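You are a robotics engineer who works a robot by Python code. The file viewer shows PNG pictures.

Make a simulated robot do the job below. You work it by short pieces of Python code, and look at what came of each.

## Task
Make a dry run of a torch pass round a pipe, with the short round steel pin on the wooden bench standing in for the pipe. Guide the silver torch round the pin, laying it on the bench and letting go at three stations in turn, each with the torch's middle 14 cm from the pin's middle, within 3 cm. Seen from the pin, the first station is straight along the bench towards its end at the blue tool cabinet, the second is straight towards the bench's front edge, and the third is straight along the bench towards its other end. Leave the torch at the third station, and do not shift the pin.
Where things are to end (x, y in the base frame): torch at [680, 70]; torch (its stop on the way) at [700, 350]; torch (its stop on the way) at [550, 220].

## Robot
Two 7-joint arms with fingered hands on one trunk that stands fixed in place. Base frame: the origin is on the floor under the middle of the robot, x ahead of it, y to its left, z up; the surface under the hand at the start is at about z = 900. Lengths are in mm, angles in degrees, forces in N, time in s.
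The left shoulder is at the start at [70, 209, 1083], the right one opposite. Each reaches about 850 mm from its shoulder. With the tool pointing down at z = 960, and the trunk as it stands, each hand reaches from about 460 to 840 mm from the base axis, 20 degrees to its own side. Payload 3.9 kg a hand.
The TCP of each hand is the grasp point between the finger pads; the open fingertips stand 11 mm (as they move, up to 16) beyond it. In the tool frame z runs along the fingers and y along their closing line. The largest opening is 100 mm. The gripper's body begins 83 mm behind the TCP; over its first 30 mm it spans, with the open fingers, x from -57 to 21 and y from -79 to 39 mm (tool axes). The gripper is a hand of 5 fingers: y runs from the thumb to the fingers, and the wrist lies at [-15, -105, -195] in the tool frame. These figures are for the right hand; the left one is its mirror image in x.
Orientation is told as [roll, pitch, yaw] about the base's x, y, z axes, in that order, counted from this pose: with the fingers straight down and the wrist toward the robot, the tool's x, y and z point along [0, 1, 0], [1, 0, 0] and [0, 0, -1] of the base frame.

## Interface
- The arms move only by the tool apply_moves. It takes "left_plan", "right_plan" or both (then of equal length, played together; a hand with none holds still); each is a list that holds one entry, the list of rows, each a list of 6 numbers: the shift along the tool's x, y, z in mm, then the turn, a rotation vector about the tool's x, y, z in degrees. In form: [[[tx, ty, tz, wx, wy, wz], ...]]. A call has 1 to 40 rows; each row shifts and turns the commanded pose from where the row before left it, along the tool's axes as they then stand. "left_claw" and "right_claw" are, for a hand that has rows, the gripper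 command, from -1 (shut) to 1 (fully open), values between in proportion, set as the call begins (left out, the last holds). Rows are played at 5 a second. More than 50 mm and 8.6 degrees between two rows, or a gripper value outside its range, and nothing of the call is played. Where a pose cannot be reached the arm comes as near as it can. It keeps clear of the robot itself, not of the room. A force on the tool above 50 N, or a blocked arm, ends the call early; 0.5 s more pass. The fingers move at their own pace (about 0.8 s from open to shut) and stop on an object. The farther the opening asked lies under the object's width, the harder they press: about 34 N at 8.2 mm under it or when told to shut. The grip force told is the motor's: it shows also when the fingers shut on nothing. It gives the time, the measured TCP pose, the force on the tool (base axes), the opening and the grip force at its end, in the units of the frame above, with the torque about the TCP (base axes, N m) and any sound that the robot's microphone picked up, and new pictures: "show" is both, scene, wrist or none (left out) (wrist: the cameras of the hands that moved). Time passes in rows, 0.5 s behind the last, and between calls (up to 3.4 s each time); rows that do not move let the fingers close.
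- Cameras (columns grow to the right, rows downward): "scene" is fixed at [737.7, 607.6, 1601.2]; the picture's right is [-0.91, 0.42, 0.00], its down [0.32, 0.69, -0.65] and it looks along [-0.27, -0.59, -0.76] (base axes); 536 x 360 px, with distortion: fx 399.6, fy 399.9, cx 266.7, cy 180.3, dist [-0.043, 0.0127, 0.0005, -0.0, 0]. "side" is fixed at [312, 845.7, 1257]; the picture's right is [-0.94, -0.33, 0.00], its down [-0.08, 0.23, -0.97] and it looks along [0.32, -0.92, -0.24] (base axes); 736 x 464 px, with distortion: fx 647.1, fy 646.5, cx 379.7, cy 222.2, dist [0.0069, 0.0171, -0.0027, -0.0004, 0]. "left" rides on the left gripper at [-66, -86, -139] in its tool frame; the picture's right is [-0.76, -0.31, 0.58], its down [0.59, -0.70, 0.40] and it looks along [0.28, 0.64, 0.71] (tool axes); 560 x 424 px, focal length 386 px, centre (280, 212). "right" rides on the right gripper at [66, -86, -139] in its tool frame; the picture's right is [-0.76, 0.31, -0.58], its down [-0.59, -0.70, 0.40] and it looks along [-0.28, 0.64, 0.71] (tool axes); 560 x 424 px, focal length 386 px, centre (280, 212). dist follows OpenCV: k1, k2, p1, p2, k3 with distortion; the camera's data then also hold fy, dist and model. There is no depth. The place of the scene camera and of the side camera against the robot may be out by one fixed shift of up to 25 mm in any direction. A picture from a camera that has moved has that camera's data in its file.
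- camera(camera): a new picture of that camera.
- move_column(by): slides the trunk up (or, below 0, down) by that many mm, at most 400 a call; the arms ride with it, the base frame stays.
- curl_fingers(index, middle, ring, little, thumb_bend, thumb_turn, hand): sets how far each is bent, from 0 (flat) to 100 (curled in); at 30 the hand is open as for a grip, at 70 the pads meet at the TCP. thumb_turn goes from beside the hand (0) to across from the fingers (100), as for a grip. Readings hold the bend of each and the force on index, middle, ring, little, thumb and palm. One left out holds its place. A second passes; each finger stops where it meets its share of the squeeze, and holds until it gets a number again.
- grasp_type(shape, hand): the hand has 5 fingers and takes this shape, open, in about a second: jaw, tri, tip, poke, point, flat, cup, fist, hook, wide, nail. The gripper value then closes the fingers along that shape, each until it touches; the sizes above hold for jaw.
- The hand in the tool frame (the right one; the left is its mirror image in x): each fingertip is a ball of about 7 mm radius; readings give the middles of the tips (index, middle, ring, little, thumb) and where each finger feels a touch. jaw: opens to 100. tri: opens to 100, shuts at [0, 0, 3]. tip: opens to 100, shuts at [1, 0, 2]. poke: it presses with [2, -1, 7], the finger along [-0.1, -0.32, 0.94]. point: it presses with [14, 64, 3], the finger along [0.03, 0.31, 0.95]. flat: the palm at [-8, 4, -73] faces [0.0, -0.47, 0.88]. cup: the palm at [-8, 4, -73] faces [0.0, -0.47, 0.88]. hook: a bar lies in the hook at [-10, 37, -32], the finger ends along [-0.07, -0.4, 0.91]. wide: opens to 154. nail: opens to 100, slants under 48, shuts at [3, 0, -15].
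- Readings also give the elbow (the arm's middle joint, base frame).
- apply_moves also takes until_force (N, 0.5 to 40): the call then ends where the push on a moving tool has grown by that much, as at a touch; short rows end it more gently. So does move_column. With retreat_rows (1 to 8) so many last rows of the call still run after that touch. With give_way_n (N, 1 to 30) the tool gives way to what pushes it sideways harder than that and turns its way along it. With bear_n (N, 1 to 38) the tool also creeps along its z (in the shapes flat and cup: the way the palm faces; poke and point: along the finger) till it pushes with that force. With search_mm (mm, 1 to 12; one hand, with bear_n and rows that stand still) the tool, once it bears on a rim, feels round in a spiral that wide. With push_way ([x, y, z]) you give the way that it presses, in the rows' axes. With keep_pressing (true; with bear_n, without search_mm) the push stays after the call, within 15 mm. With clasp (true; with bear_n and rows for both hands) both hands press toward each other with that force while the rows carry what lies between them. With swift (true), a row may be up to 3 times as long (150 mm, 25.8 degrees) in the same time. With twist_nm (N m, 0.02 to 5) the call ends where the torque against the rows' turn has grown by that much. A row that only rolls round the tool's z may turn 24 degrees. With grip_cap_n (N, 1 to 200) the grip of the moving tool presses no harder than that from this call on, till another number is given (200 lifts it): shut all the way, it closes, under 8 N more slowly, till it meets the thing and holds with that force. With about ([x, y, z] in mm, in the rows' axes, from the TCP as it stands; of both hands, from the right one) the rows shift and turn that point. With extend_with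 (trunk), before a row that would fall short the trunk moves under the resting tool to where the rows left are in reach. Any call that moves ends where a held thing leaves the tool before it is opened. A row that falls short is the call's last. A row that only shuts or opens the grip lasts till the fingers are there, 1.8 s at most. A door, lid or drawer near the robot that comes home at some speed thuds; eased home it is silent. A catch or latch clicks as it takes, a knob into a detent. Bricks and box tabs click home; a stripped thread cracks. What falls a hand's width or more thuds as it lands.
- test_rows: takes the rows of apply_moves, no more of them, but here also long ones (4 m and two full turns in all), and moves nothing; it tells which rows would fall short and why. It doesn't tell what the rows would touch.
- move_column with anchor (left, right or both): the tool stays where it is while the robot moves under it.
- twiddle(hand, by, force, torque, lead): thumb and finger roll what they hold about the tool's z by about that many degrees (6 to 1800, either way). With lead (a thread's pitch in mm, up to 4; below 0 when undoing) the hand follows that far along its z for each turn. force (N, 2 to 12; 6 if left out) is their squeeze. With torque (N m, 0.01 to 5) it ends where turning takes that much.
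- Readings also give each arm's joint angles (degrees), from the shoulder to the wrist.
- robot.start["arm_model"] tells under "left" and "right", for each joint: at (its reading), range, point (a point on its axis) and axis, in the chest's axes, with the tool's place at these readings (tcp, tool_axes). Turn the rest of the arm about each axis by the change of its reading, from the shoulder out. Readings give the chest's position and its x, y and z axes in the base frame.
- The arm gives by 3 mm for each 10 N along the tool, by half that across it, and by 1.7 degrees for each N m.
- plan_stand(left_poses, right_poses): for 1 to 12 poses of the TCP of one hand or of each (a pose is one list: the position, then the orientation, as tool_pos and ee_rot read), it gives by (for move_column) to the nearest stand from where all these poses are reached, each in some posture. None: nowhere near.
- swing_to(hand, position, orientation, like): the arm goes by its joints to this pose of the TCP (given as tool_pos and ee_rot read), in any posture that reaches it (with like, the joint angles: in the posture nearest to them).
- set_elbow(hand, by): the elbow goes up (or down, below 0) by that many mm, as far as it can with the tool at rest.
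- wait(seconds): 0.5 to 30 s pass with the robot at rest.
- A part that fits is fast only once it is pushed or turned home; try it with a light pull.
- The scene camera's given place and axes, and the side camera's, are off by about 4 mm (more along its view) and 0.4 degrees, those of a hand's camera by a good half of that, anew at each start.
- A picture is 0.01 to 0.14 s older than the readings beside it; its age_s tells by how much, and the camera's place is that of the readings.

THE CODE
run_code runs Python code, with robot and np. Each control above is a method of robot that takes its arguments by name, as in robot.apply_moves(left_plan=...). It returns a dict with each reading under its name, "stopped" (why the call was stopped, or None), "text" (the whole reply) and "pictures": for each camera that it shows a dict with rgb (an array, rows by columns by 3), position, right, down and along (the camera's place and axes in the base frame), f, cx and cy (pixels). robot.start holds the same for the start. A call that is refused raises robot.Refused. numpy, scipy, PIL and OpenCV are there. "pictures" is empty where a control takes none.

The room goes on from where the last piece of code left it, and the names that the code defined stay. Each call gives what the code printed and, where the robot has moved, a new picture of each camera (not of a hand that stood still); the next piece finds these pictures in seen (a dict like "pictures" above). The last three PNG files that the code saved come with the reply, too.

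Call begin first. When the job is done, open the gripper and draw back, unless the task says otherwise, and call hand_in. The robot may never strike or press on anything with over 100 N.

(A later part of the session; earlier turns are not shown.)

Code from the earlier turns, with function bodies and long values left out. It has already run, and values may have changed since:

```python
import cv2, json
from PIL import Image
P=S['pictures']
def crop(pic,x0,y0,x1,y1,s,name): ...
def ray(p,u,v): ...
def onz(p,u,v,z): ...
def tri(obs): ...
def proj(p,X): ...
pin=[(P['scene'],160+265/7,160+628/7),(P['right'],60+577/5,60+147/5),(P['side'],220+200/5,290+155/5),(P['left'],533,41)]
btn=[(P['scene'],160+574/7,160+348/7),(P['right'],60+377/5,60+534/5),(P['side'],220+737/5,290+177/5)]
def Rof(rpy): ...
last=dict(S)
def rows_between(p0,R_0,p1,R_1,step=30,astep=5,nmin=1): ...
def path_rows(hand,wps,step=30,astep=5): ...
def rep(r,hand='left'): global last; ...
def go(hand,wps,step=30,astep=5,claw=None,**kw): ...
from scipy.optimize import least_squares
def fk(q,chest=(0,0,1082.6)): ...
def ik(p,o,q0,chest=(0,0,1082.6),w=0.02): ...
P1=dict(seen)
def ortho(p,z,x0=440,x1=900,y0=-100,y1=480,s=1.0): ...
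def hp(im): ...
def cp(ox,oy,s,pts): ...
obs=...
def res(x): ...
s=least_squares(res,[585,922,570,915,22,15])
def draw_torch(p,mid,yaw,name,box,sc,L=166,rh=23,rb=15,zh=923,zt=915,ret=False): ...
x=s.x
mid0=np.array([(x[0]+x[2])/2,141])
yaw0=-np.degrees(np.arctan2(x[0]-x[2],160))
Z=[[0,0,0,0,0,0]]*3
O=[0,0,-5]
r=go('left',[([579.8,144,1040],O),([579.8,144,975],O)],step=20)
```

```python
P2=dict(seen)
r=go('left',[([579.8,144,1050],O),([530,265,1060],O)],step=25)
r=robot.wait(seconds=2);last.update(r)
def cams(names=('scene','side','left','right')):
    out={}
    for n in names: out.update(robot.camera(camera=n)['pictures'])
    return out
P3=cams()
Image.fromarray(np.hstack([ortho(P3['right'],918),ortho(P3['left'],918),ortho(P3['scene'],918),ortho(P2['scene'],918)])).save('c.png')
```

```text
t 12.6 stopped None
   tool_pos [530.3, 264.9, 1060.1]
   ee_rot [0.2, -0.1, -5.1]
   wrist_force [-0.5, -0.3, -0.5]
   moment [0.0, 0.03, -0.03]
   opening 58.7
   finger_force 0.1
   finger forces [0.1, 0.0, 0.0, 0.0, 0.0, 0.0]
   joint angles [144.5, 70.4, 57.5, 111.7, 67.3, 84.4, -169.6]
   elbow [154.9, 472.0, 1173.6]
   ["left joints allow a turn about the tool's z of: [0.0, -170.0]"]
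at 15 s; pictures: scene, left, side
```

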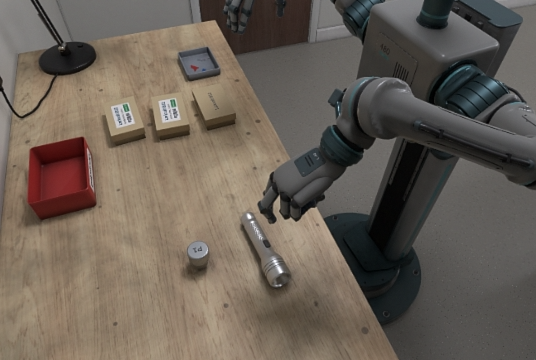

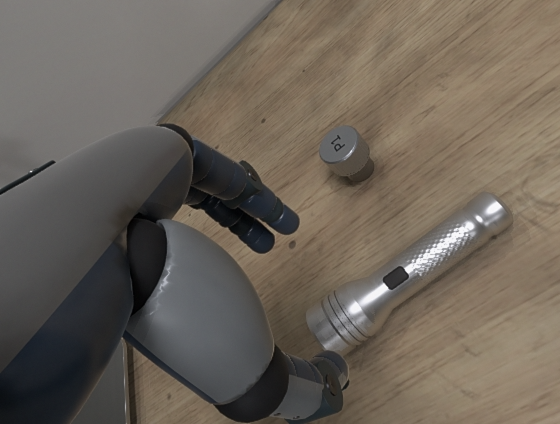

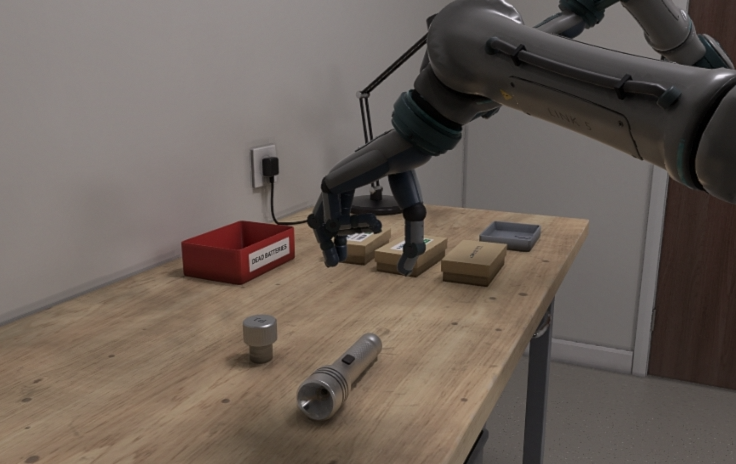

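```python
ims=[ortho(P2['scene'],918,480,740,80,400),ortho(P3['scene'],918,480,740,80,400)]
for i in range(2):
    r=robot.wait(seconds=3);last.update(r)
    Q=cams(('scene','left'));ims.append(ortho(Q['scene'],918,480,740,80,400))
    d=np.abs(cv2.GaussianBlur(Q['left']['rgb'],(0,0),1.5).astype(int)-cv2.GaussianBlur(P3['left']['rgb'],(0,0),1.5).astype(int)).max(2)
    print(r['time_s'],'left diff px>25:',(d>25).sum())
Image.fromarray(np.hstack(ims)).save('a.png')
P4=Q
def grid_ortho(p,z,x0,x1,y0,y1,s=3,marks=()):
    im=ortho(p,z,x0,x1,y0,y1,s).copy()
    for x in range(int(np.ceil(x0/20)*20),x1,20):
        v=int((x1-x)*s);cv2.line(im,(0,v),(10,v),(255,255,0),1);cv2.putText(im,str(x),(12,v+4),0,0.4,(255,255,0),1)
    for y in range(int(np.ceil(y0/20)*20),y1,20):
        u=int((y1-y)*s);cv2.line(im,(u,0),(u,10),(255,255,0),1);cv2.putText(im,str(y),(u-12,22),0,0.4,(255,255,0),1)
    for m in marks: cv2.drawMarker(im,(int((y1-m[1])*s),int((x1-m[0])*s)),(255,0,0),cv2.MARKER_CROSS,14,1)
    return im
Image.fromarray(grid_ortho(P4['left'],918.5,500,720,100,360,4)).save('b.png')
```

```text
17.6 left diff px>25: 0
20.6 left diff px>25: 13269
at 21 s; pictures: scene, side, a.png, b.png
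```

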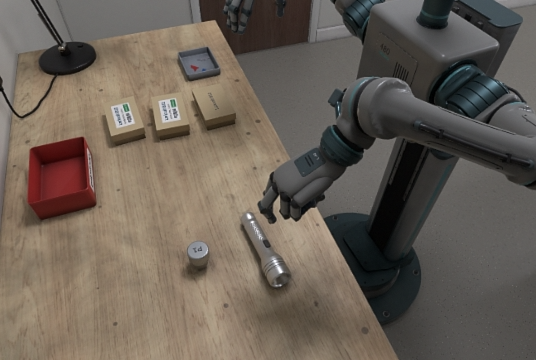

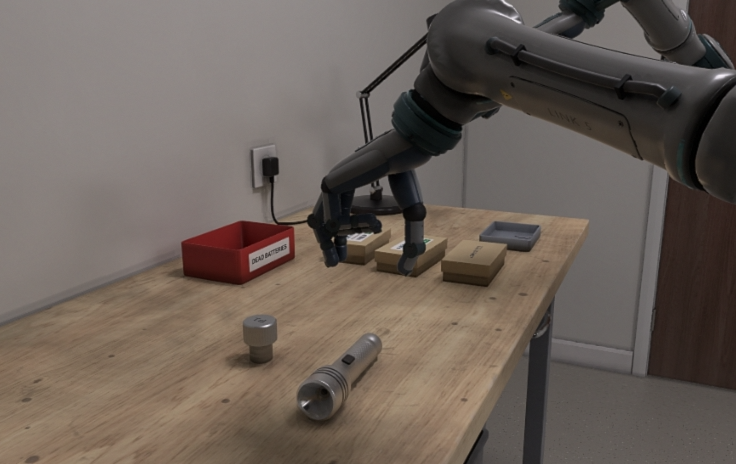

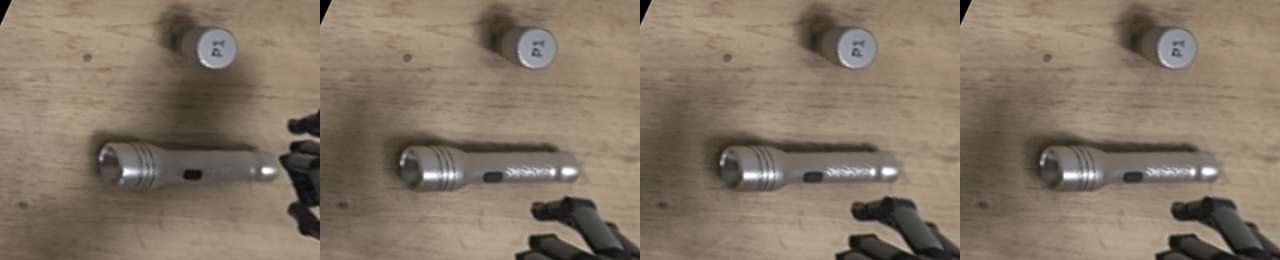

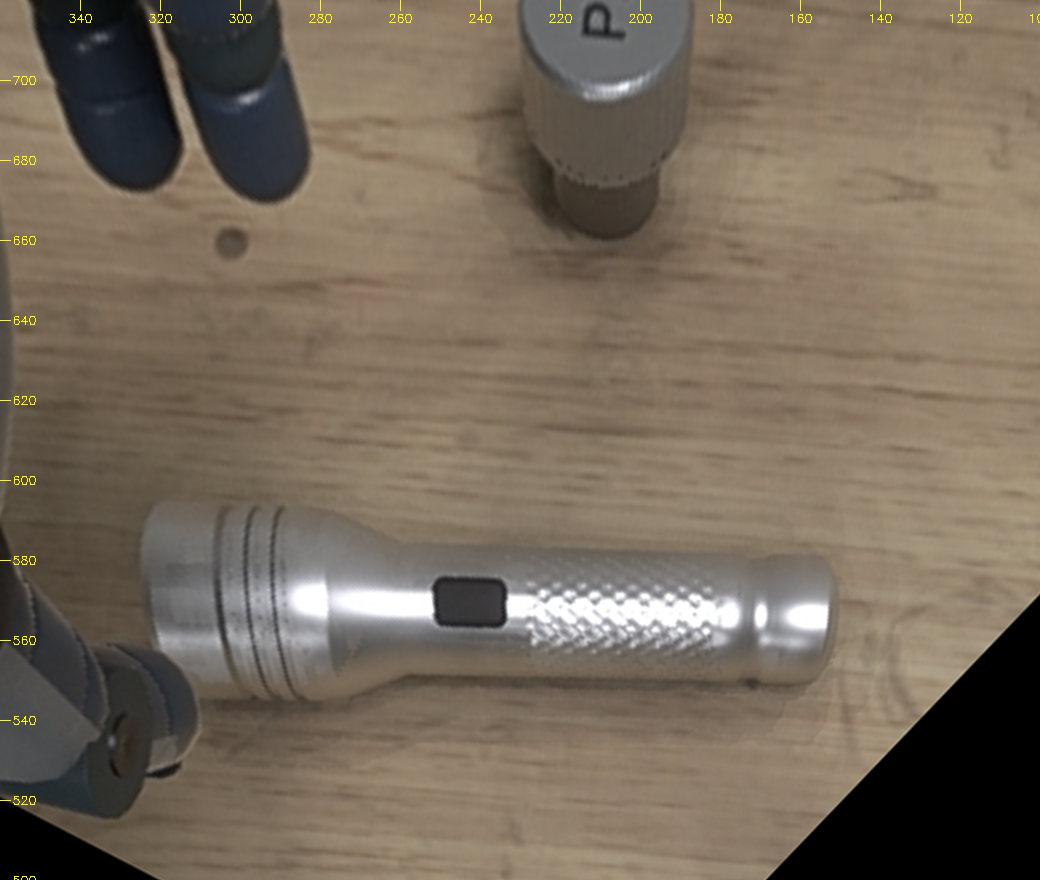

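```python
print([Q_['left']['rgb'].mean((0,1)).round(1) for Q_ in (P3,P4)])
a=hp(P3['left']['rgb']);b=hp(P4['left']['rgb'])
print('shift torch patch',cv2.phaseCorrelate(a[185:355,300:520].copy(),b[185:355,300:520].copy()))
TK=dict(L=161,rh=21.6,rb=14.5,zh=922.4,zt=915)
i1=draw_torch(P4['left'],[567.3,235],-1.3,'',(290,170,530,370),3,ret=True,**TK)
i2=draw_torch(P3['right'],[567.3,235],-1.3,'',(0,0,150,150),4,ret=True,**TK)
Image.fromarray(np.hstack([i1,i2])).save('a.png')
crop(P2['side'],290,200,430,330,7,'b.png')
tcp=np.array([581.0,143.6,973.1]);Rr=Rof([0,0.2,-4.8])
for t in [[-9.3,36.7,3.7],[9,37.4,4.4],[23.6,-17.4,-40.9],[34.2,-16.4,-48.2],[0.5,-38.1,3],[24,0,-30],[24,20,-30],[24,20,-20]]:
    print(t,((proj(P2['side'],tcp+Rr@np.array(t))-[290,200])*7).round())
```

```text
[array([95.9, 88.3, 79.3]), array([115.1, 106.1,  95.5])]
shift torch patch ((0.5131440789885602, 0.029021711189173516), 1.0156924361240716)
[-9.3, 36.7, 3.7] [333. 672.]
[9, 37.4, 4.4] [282. 708.]
[23.6, -17.4, -40.9] [523. 529.]
[34.2, -16.4, -48.2] [490. 505.]
[0.5, -38.1, 3] [691. 746.]
[24, 0, -30] [430. 578.]
[24, 20, -30] [326. 562.]
[24, 20, -20] [327. 617.]
at 21 s; pictures: a.png, b.png
```

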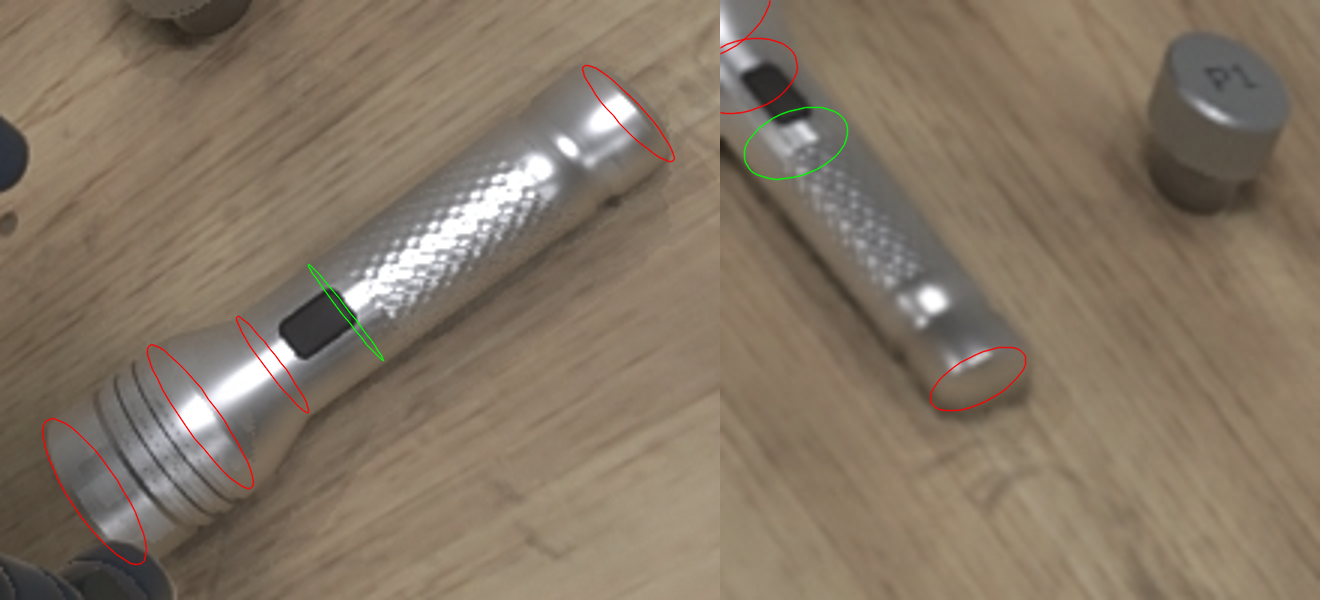

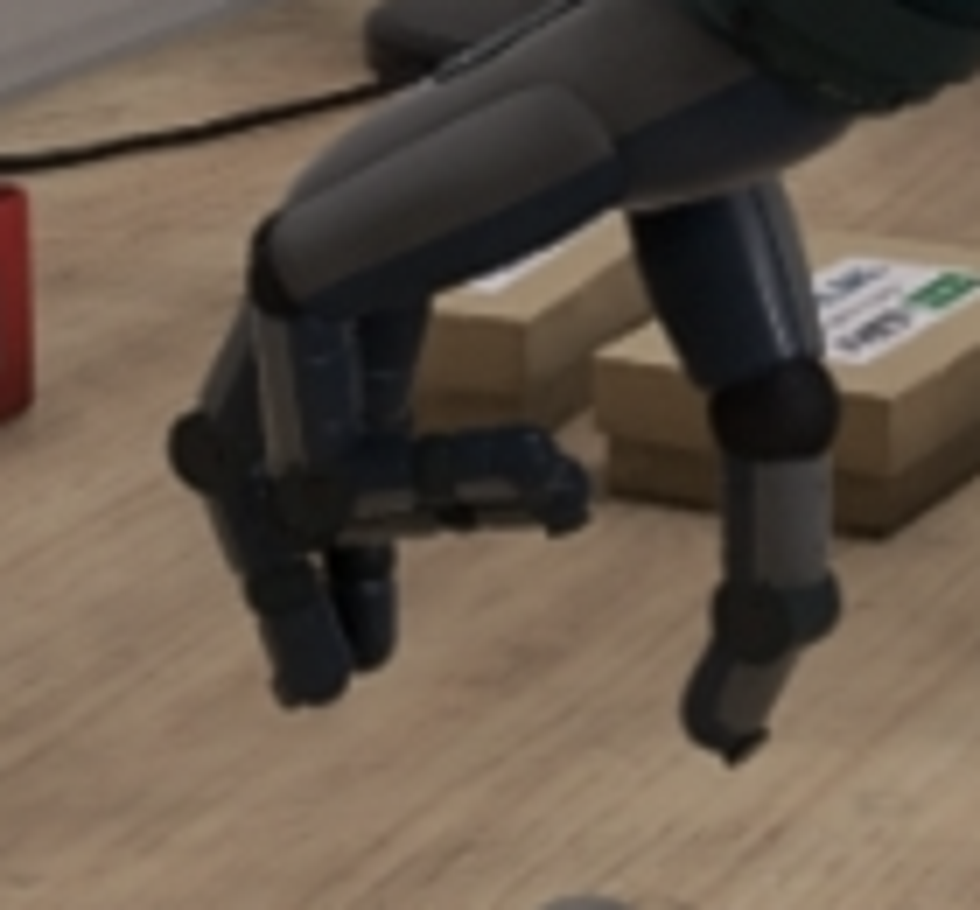

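```python
O=[0,0,-1.3]
r=go('left',[([567.5,236,1020],O),([567.5,236,962],O)],step=20,claw=0.3)
Q=cams(('left','side','scene'))
i1=draw_torch(Q['left'],[567.3,235],-1.3,'',(150,180,500,424),3,ret=True,**TK)
Image.fromarray(i1).save('a.png')
```

```text
t 22.3 stopped None
   tool_pos [565.8, 237.4, 962.0]
   ee_rot [0.0, 0.0, -1.5]
   wrist_force [-0.8, 0.9, -0.4]
   moment [-0.01, 0.0, 0.02]
   opening 63.5
   finger_force 0.0
   finger forces [0.0, 0.0, 0.0, 0.0, 0.0, 0.0]
   joint angles [132.3, 64.1, 53.9, 112.2, 60.9, 69.9, -150.5]
   elbow [190.2, 456.8, 1168.7]
   ["left joints allow a turn about the tool's z of: [10.0, -330.0]"]
at 22 s; pictures: scene, left, side, a.png
```

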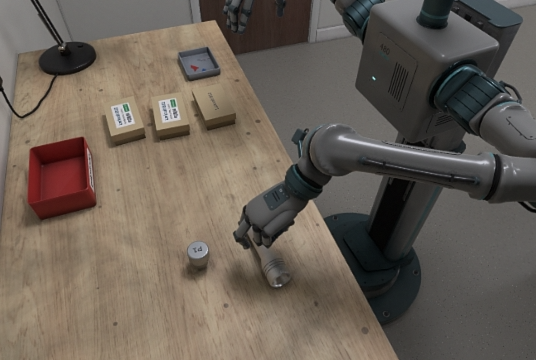

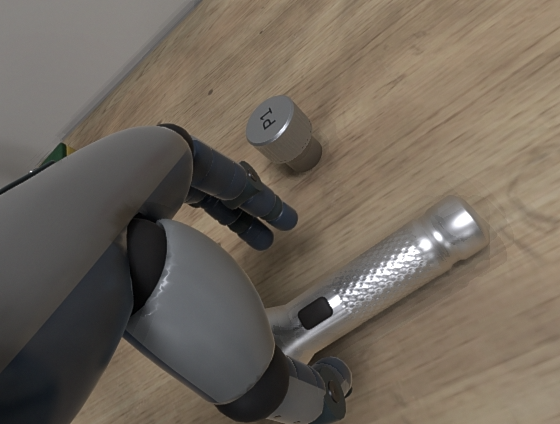

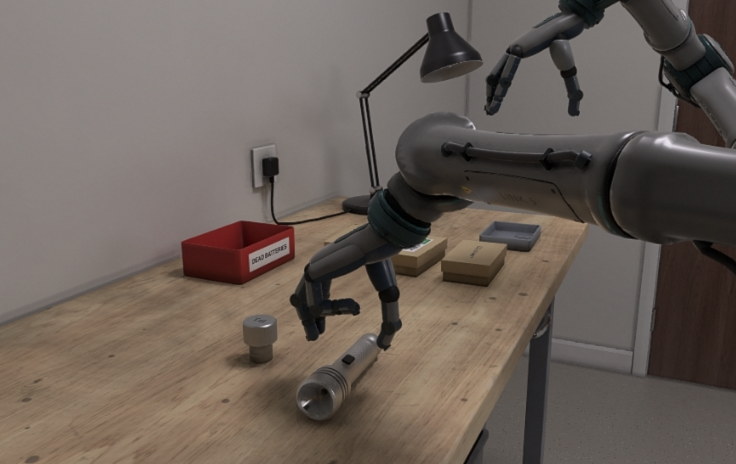

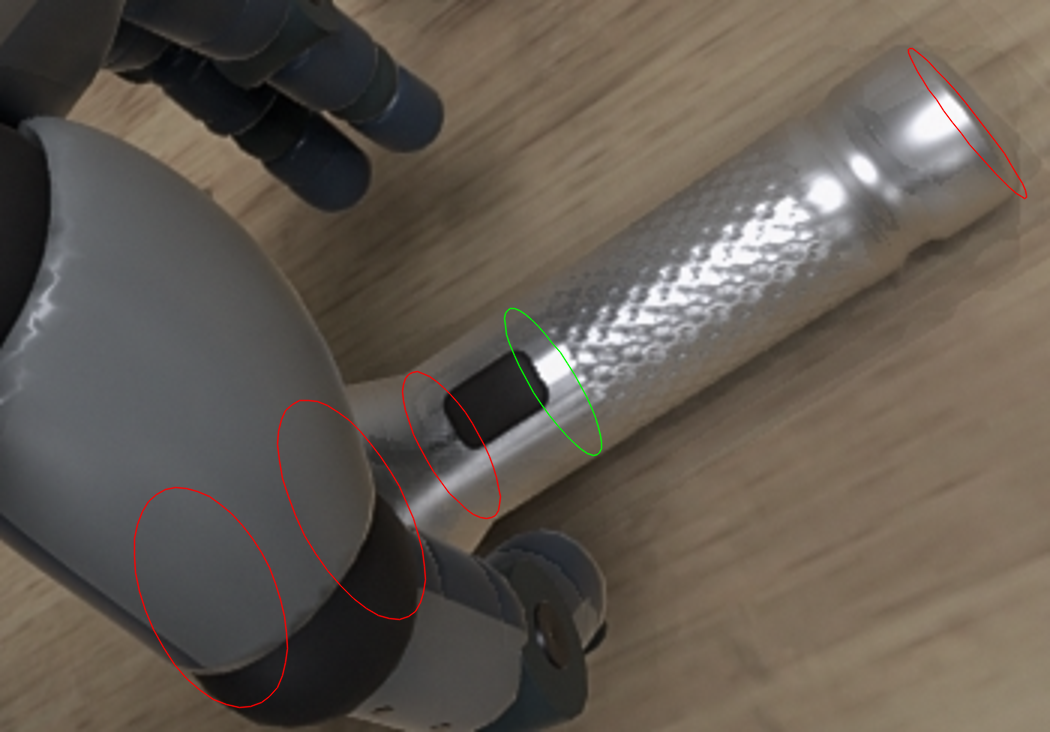

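```python
r=go('left',[([567.5,236.5,919.5],O)],step=6,until_force=4)
if r['stopped'] is None:
    r=robot.apply_moves(left_plan=[[[0]*6]*7],left_claw=-1,grip_cap_n=16);rep(r);print(r['left_fingertips'])
```

```text
t 24.4 stopped None
   tool_pos [567.5, 235.5, 920.6]
   ee_rot [-0.2, 0.0, -1.0]
   wrist_force [0.6, 0.2, 0.3]
   moment [0.01, 0.0, 0.04]
   opening 63.5
   finger_force 0.1
   finger forces [0.0, 0.0, 0.0, 0.0, 0.0, 0.0]
   joint angles [128.1, 63.8, 51.7, 112.8, 57.0, 64.9, -144.9]
   elbow [196.6, 455.5, 1160.5]
   ["left joints allow a turn about the tool's z of: [20.0, -340.0]"]
t 27.8 stopped None
   tool_pos [567.5, 235.5, 920.3]
   ee_rot [-0.2, 0.0, -1.0]
   wrist_force [0.0, 0.0, -0.3]
   moment [-0.01, -0.02, -0.01]
   opening 21.1
   finger_force 16.0
   finger forces [7.6, 8.1, 0.0, 0.0, 15.5, 0.1]
   joint angles [128.1, 63.9, 51.7, 112.9, 56.9, 64.9, -144.9]
   elbow [196.6, 455.5, 1160.5]
   ["left joints allow a turn about the tool's z of: [20.0, -340.0]"]
[[-7.8, 16.1, 4.1], [9.8, 15.8, 4.0], [23.3, -18.7, -55.4], [31.7, -17.3, -63.5], [-0.3, -23.5, 2.9]]
at 28 s; pictures: scene, left, side
```

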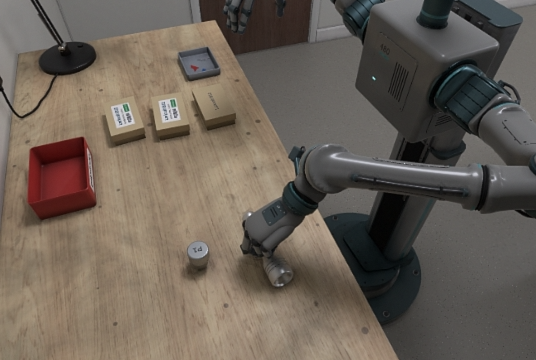

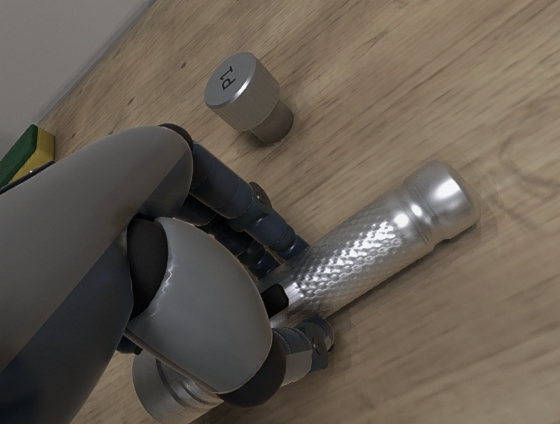

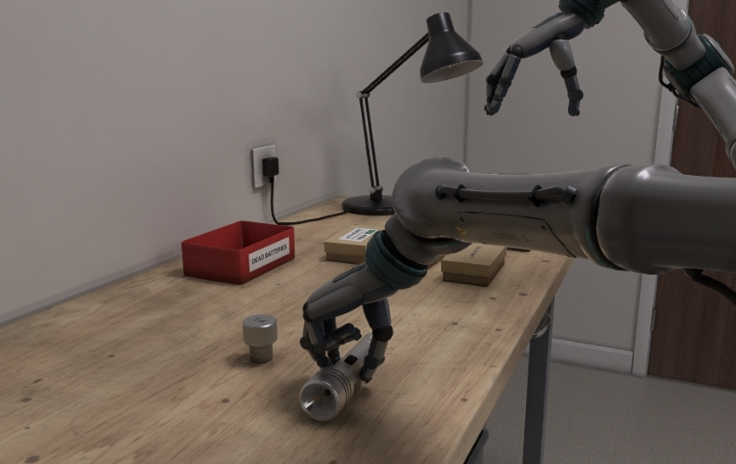

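```python
G0=cams(('left',))
r=go('left',[([567.5,235.5,945],O)],step=5)
r=go('left',[([567.5,235.5,990],O)],step=12)
r=robot.wait(seconds=1);rep(r);print(r['left_fingertips'])
```

```text
t 29.3 stopped None
   tool_pos [568.4, 236.0, 943.8]
   ee_rot [0.3, -0.1, -1.4]
   wrist_force [-1.2, -0.3, -1.8]
   moment [-0.02, -0.01, 0.0]
   opening 21.1
   finger_force 16.2
   finger forces [7.5, 8.7, 0.0, 0.0, 15.8, 0.1]
   joint angles [130.9, 63.8, 52.4, 112.4, 59.3, 67.4, -148.3]
   elbow [194.2, 457.9, 1165.4]
   ["left joints allow a turn about the tool's z of: [10.0, -330.0]"]
t 30.4 stopped None
   tool_pos [567.2, 236.0, 991.6]
   ee_rot [-0.4, 0.0, -1.4]
   wrist_force [0.2, 0.4, -1.3]
   moment [-0.01, -0.03, 0.0]
   opening 21.1
   finger_force 16.4
   finger forces [7.4, 8.7, 0.0, 0.0, 15.7, 0.0]
   joint angles [133.4, 63.3, 56.6, 110.2, 63.1, 73.3, -154.0]
   elbow [189.7, 453.5, 1176.2]
   ["left joints allow a turn about the tool's z of: [10.0, -170.0]"]
t 31.4 stopped None
   tool_pos [567.4, 235.1, 991.0]
   ee_rot [-0.3, 0.1, -1.4]
   wrist_force [-0.4, 0.5, -2.3]
   moment [-0.03, -0.02, 0.0]
   opening 21.2
   finger_force 15.9
   finger forces [6.8, 9.7, 0.0, 0.0, 15.9, 0.0]
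   joint angles [133.3, 63.3, 56.6, 110.2, 63.1, 73.3, -154.0]
   elbow [189.7, 453.5, 1176.2]
   []
[[-7.9, 15.3, 4.6], [8.4, 15.5, 3.8], [23.3, -18.7, -55.4], [31.7, -17.3, -63.5], [-0.3, -23.5, 2.9]]
at 31 s; pictures: scene, left, side
```

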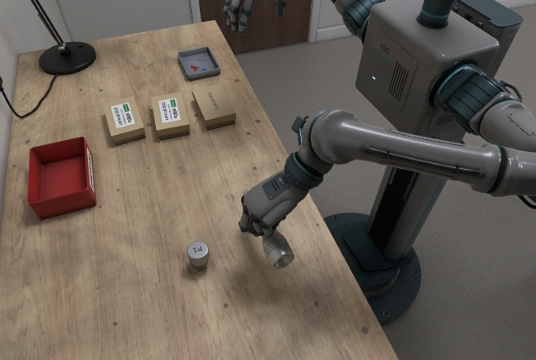

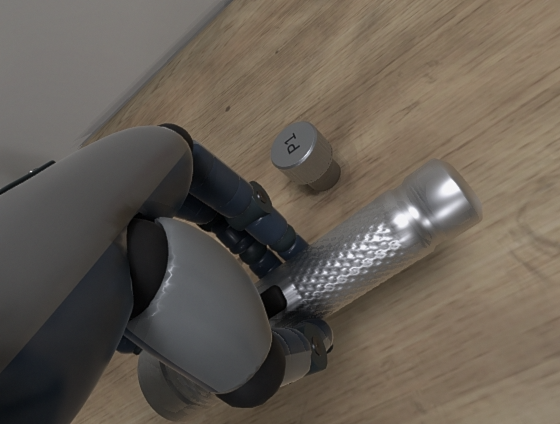

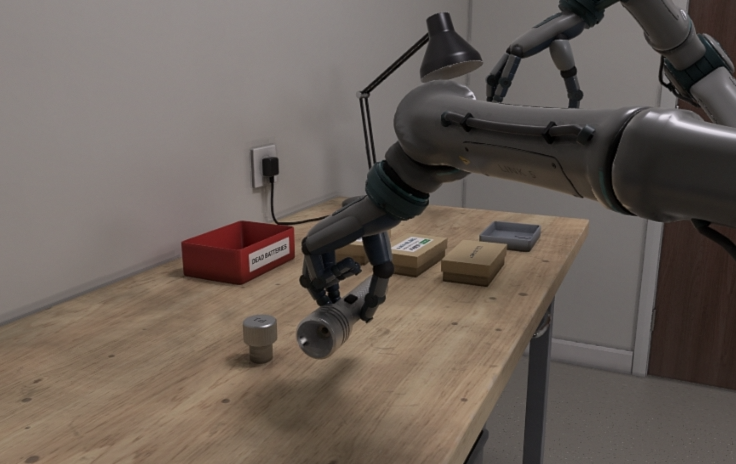

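```python
PIN=np.array([689,209.])
def arc(a,r=140): return PIN+r*np.array([np.cos(np.radians(a)),np.sin(np.radians(a))])
def tcp_for(mid,yaw,z,off=(-0.5,-3.8)):
    R=Rof([0,0,yaw]);d=R@np.array([off[0],off[1],0]);return ([mid[0]-d[0],mid[1]-d[1],z],[0,0,yaw])
ST1=np.array([701.5,349]);ST2=np.array([550,221.5]);ST3=np.array([677.5,70])
wps=[tcp_for(arc(150),6,991),tcp_for(arc(130),14,991),tcp_for(arc(107),20,991),tcp_for(ST1,22,991)]
t=robot.test_rows(left_plan=[path_rows('left',wps+[tcp_for(ST1,22,915)],30,5)]);print(t['text'])
if 'every row' in t['text']:
    r=go('left',wps,step=14,astep=3)
```

```text
every row is in reach
left fingertips at the last pose, as now bent (base frame): [[721.0, 350.0, 912.0], [715.0, 365.0, 912.0], [678.0, 366.0, 971.0], [676.0, 375.0, 979.0], [683.0, 343.0, 913.0]]
t 35.1 stopped None
   tool_pos [704.6, 351.8, 991.5]
   ee_rot [0.1, -0.4, 22.0]
   wrist_force [-0.4, -0.1, -2.5]
   moment [-0.02, -0.04, -0.02]
   opening 22.6
   finger_force 16.2
   finger forces [6.1, 9.7, 0.0, 0.0, 15.3, 0.0]
   joint angles [120.8, 44.7, 56.2, 67.8, 68.4, 71.0, -153.9]
   elbow [267.8, 395.8, 1182.6]
   ["left joints allow a turn about the tool's z of: [10.0, -60.0]"]
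at 35 s; pictures: scene, left, side
```

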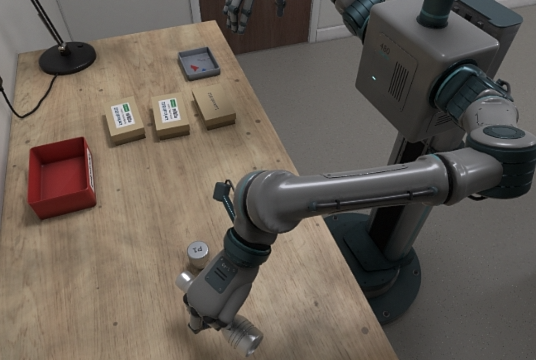

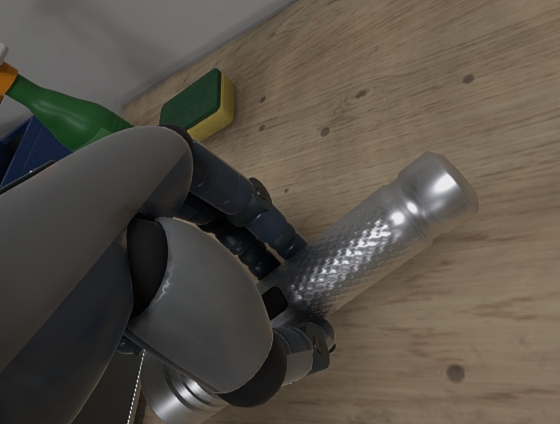

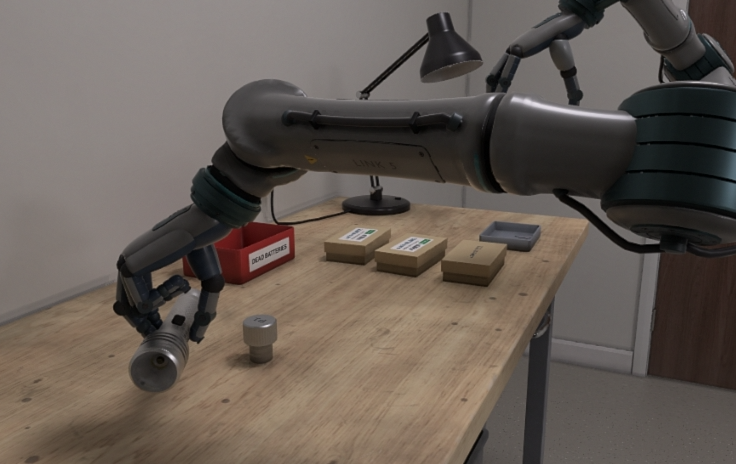

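```python
r=go('left',[tcp_for(ST1,22,945)],step=10,until_force=4)
r=go('left',[tcp_for(ST1,22,920)],step=1.5,until_force=5)
r=robot.wait(seconds=0.6);rep(r);print(r['left_fingertips'])
```

```text
t 37.5 stopped None
   tool_pos [704.7, 350.6, 944.2]
   ee_rot [0.0, 0.4, 22.2]
   wrist_force [0.4, 0.0, -1.2]
   moment [0.01, 0.02, 0.01]
   opening 21.9
   finger_force 15.7
   finger forces [5.7, 10.1, 0.2, 0.0, 15.4, 0.0]
   joint angles [116.6, 45.4, 55.6, 69.4, 67.4, 66.3, -149.3]
   elbow [273.0, 398.2, 1168.0]
   ["left joints allow a turn about the tool's z of: [10.0, -60.0]"]
t 41.1 stopped None
   tool_pos [703.9, 351.1, 920.6]
   ee_rot [0.0, 0.4, 22.2]
   wrist_force [0.1, -0.6, -1.8]
   moment [0.0, 0.02, 0.0]
   opening 21.8
   finger_force 16.0
   finger forces [5.6, 10.5, 0.0, 0.1, 15.8, 0.1]
   joint angles [114.7, 45.8, 55.1, 70.3, 66.5, 63.8, -146.6]
   elbow [275.7, 398.7, 1159.0]
   ["left joints allow a turn about the tool's z of: [10.0, -70.0]"]
t 41.7 stopped None
   tool_pos [704.0, 351.0, 920.8]
   ee_rot [0.0, 0.4, 22.2]
   wrist_force [-0.1, 0.1, -2.2]
   moment [0.0, -0.03, -0.02]
   opening 21.7
   finger_force 16.2
   finger forces [5.1, 10.6, 0.0, 0.0, 15.4, 0.0]
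   joint angles [114.7, 45.8, 55.1, 70.3, 66.5, 63.8, -146.6]
   elbow [275.7, 398.7, 1159.0]
   []
[[-8.9, 14.2, 2.7], [8.1, 15.1, 3.6], [23.3, -18.7, -55.4], [31.7, -17.3, -63.5], [0.1, -22.5, 2.8]]
at 42 s; pictures: scene, left, side
```

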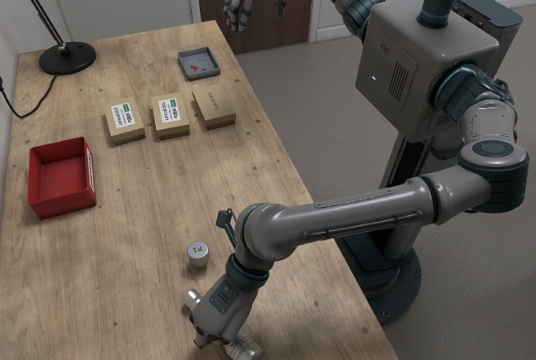

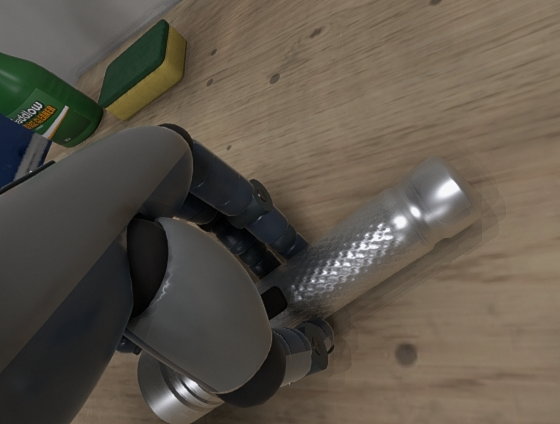

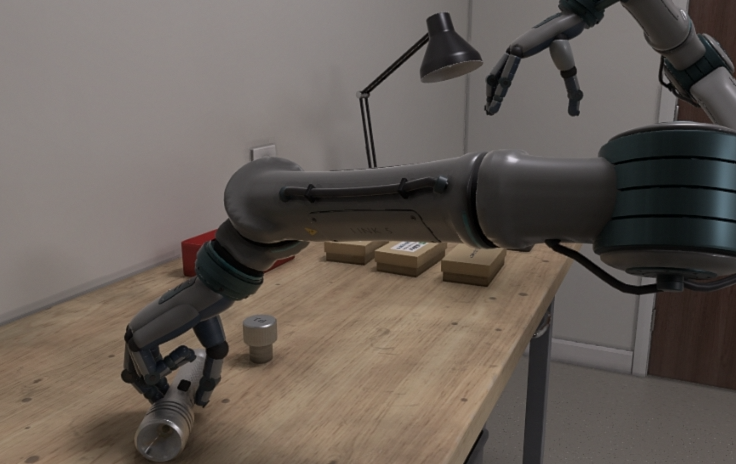

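```python
def settle(maxd=5):
    r=robot.apply_moves(left_plan=[[[0,0,0.5,0,0,0]]*int(maxd*2)],until_force=3);last.update(r);print('settle',r['stopped'],r['left_tool_pos'],r['left_wrist_force'])
    r=robot.wait(seconds=0.6);last.update(r);print('  rest',r['left_tool_pos'],r['left_wrist_force'],r['left_finger forces'])
settle(4)
```

```text
settle stopped in row 8 (left hand): the force on the tool changed by as much as was asked; the commanded pose now lies on the row's line, as far along as the tool got [704.6, 350.2, 920.1] [0.6, 0.2, -0.6]
  rest [704.7, 350.2, 919.9] [0.0, -0.5, 0.4] [5.5, 10.5, 0.0, 0.0, 15.4, 0.0]
at 45 s; pictures: scene, side
```

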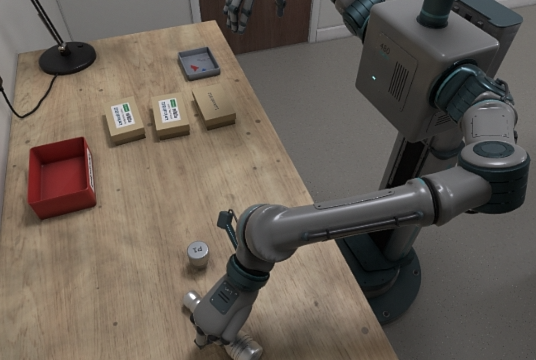

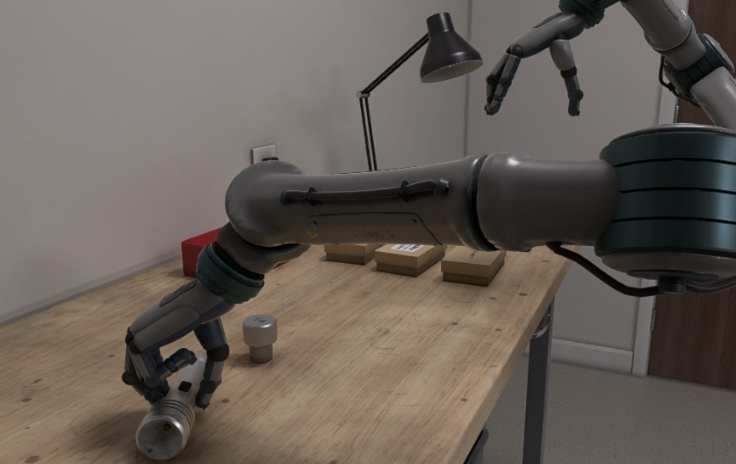

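```python
def release():
    r=robot.apply_moves(left_plan=[[[0]*6]*5],left_claw=-0.25);last.update(r);print('open1',r['left_opening'],r['left_finger forces'],r['left_tool_pos'],r['left_wrist_force'])
    A=cams(('left',))
    r=robot.apply_moves(left_plan=[[[0]*6]*5],left_claw=0.3);last.update(r);print('open2',r['left_opening'],r['left_finger forces'],r['left_tool_pos'],r['left_wrist_force'])
    B=cams(('left',))
    r=robot.wait(seconds=1.5);last.update(r)
    C=cams(('left',))
    Image.fromarray(np.hstack([X['left']['rgb'] for X in (A,B,C)])).save('a.png')
release()
```

```text
open1 37.4 [0.1, 0.0, 0.1, 0.1, 0.1, 0.1] [704.7, 350.3, 919.8] [-0.3, -0.8, -0.1]
open2 62.7 [0.0, 0.0, 0.0, 0.0, 0.0, 0.0] [704.7, 350.2, 919.8] [-0.7, -0.4, 0.7]
at 50 s; pictures: scene, left, side, a.png
```

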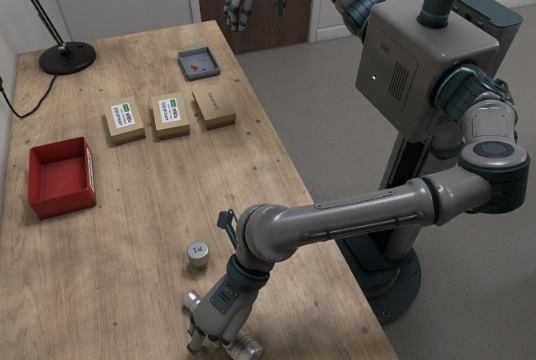

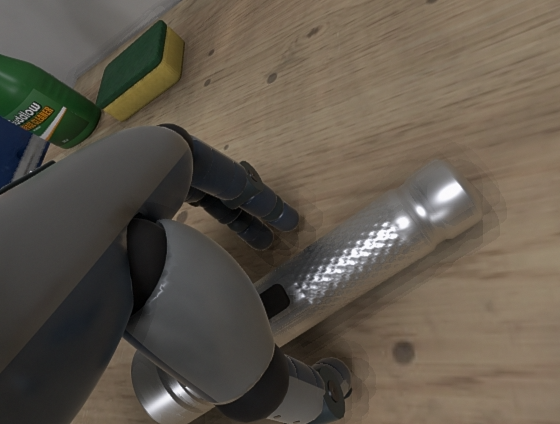

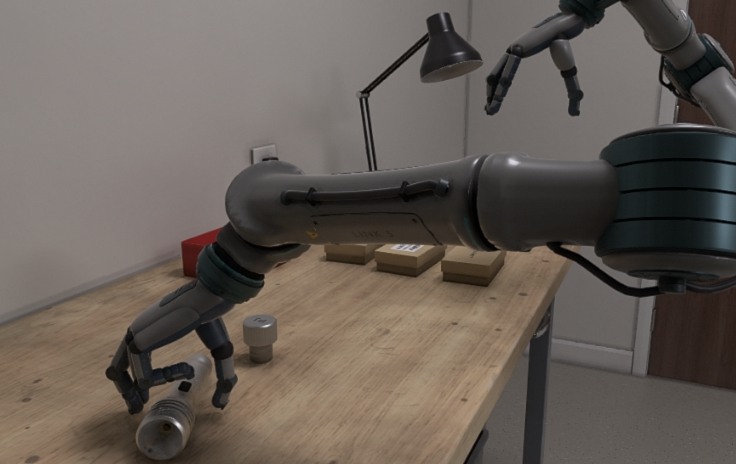

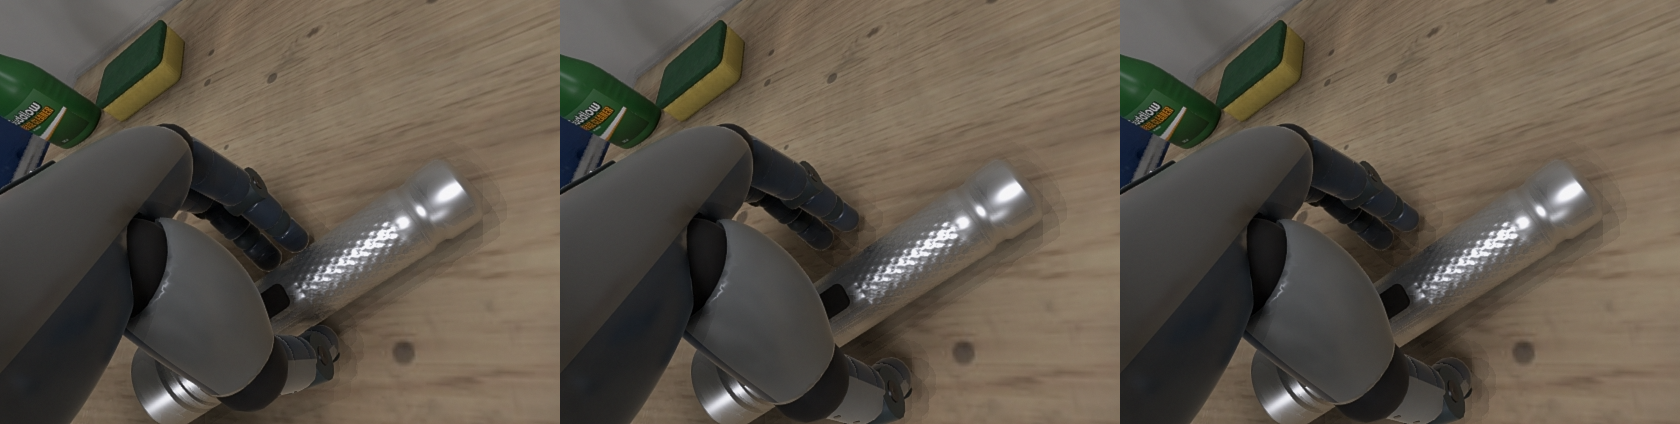

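```python
O1=[0,0,22]
r=go('left',[([704.7,350.2,1000],O1)],step=12)
r=go('left',[([650,360,1060],[0,0,22])],step=20)
r=robot.wait(seconds=2);last.update(r)
Q=cams(('left','scene','side'))
Image.fromarray(np.hstack([grid_ortho(Q['left'],918.5,600,800,160,460,2.5,[ST1]),grid_ortho(Q['scene'],918.5,600,800,160,460,2.5,[ST1])])).save('a.png')
draw_torch(Q['left'],ST1,22,'b.png',(260,140,560,400),3,**TK)
```

```text
t 51.4 stopped None
   tool_pos [704.7, 349.5, 999.0]
   ee_rot [0.0, 0.1, 21.9]
   wrist_force [0.1, 0.4, -0.7]
   moment [0.0, 0.01, 0.0]
   opening 62.8
   finger_force 0.1
   finger forces [0.0, 0.0, 0.1, 0.0, 0.0, 0.0]
   joint angles [121.5, 44.0, 55.7, 66.9, 69.9, 71.4, -155.2]
   elbow [270.4, 389.7, 1185.4]
   ["left joints allow a turn about the tool's z of: [10.0, -60.0]"]
t 52.9 stopped None
   tool_pos [650.2, 359.6, 1059.5]
   ee_rot [0.0, -0.2, 22.0]
   wrist_force [-0.5, -0.2, 1.1]
   moment [-0.05, 0.0, 0.0]
   opening 62.8
   finger_force 0.0
   finger forces [0.0, 0.0, 0.0, 0.0, 0.0, 0.0]
   joint angles [134.5, 51.7, 52.9, 78.7, 66.9, 80.3, -157.7]
   elbow [222.0, 419.4, 1209.5]
   ["left joints allow a turn about the tool's z of: [10.0, -80.0]"]
at 55 s; pictures: scene, left, side, a.png, b.png
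```

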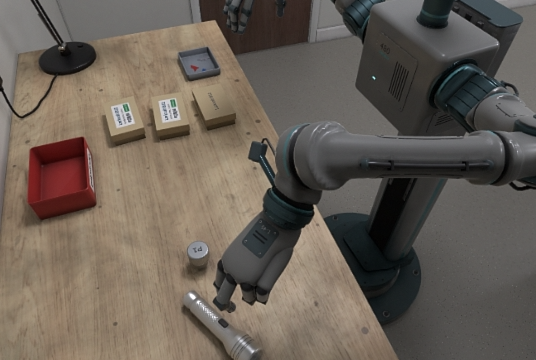

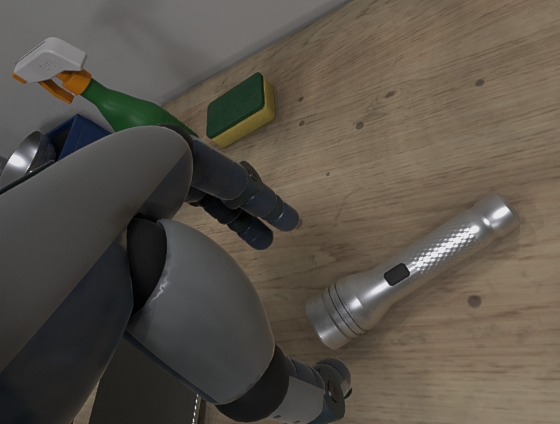

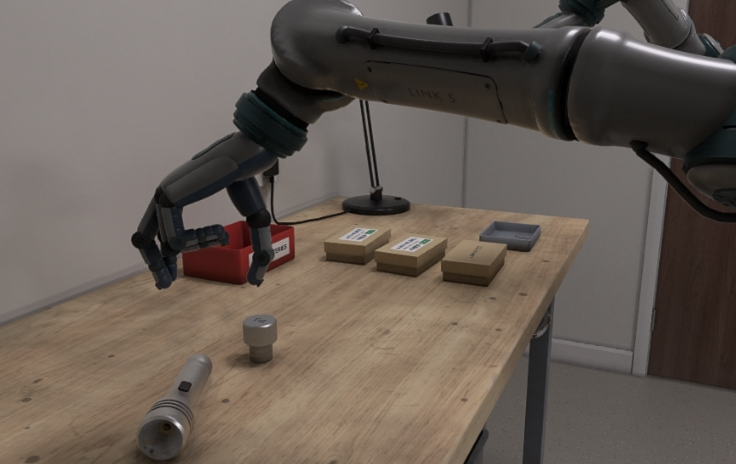

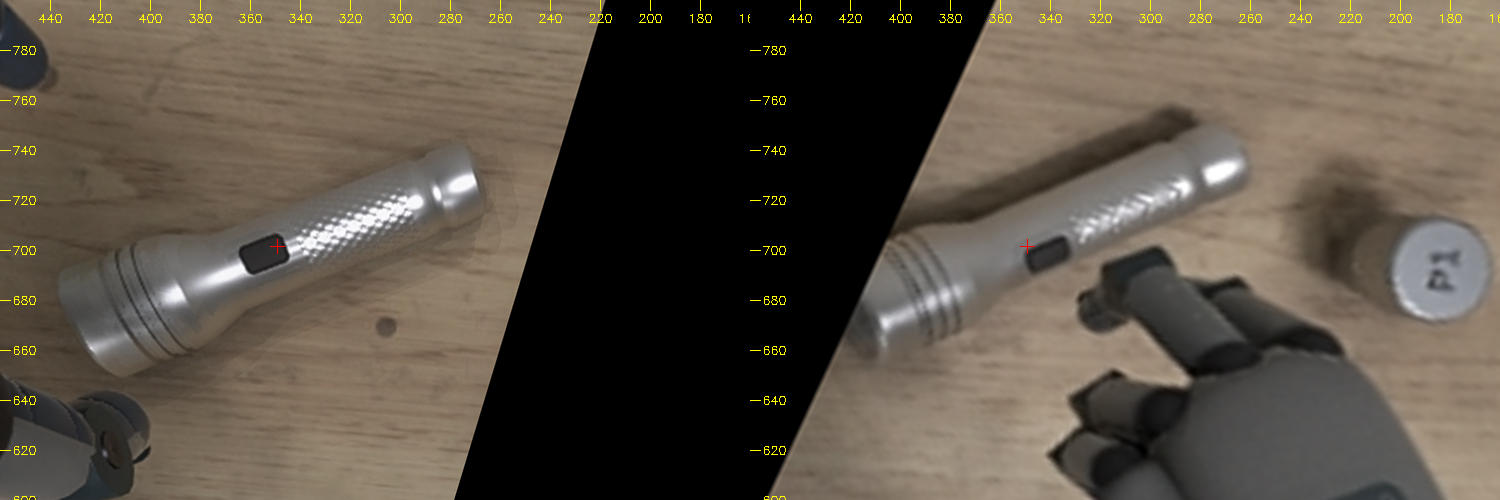

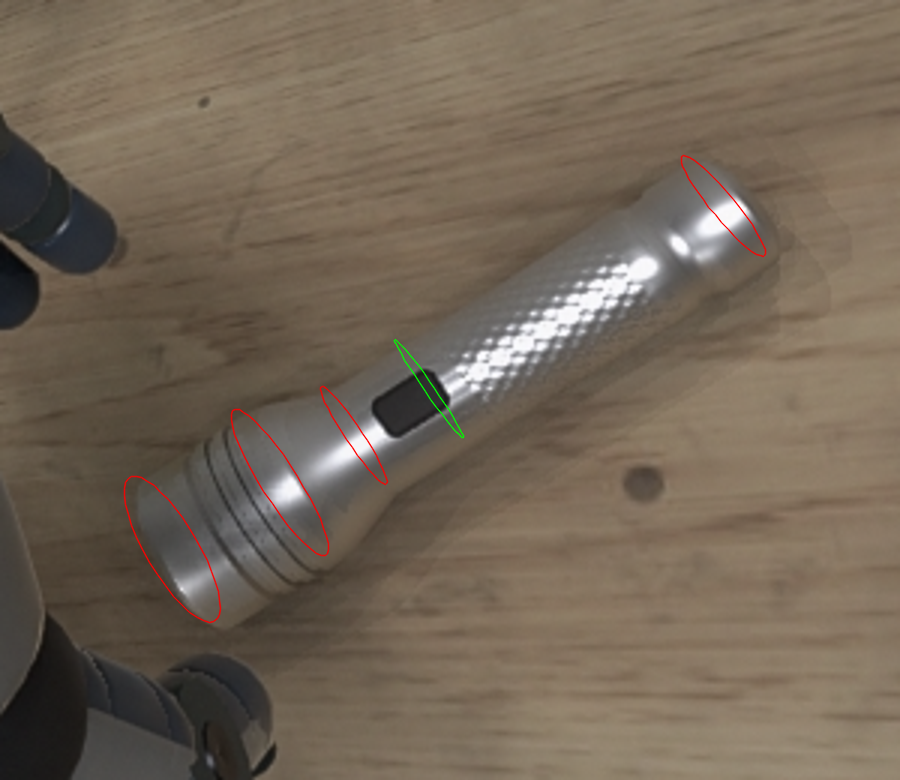

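```python
M1=np.array([699.7,347.]);O1=[0,0,21.5]
r=go('left',[([699.7,352,1010],O1),([699.7,352,962],O1)],step=18)
Q=cams(('left',))
draw_torch(Q['left'],M1,21.5,'a.png',(150,160,520,424),3,**TK)
```

```text
t 56.7 stopped None
   tool_pos [699.6, 352.2, 961.2]
   ee_rot [0.1, 0.1, 21.3]
   wrist_force [-1.2, 0.0, -0.4]
   moment [-0.01, -0.01, -0.02]
   opening 62.8
   finger_force 0.3
   finger forces [0.1, 0.0, 0.0, 0.1, 0.1, 0.0]
   joint angles [119.7, 46.4, 54.2, 70.8, 68.6, 67.0, -150.9]
   elbow [265.0, 400.2, 1179.5]
   ["left joints allow a turn about the tool's z of: [10.0, -70.0]"]
at 57 s; pictures: scene, left, side, a.png
```

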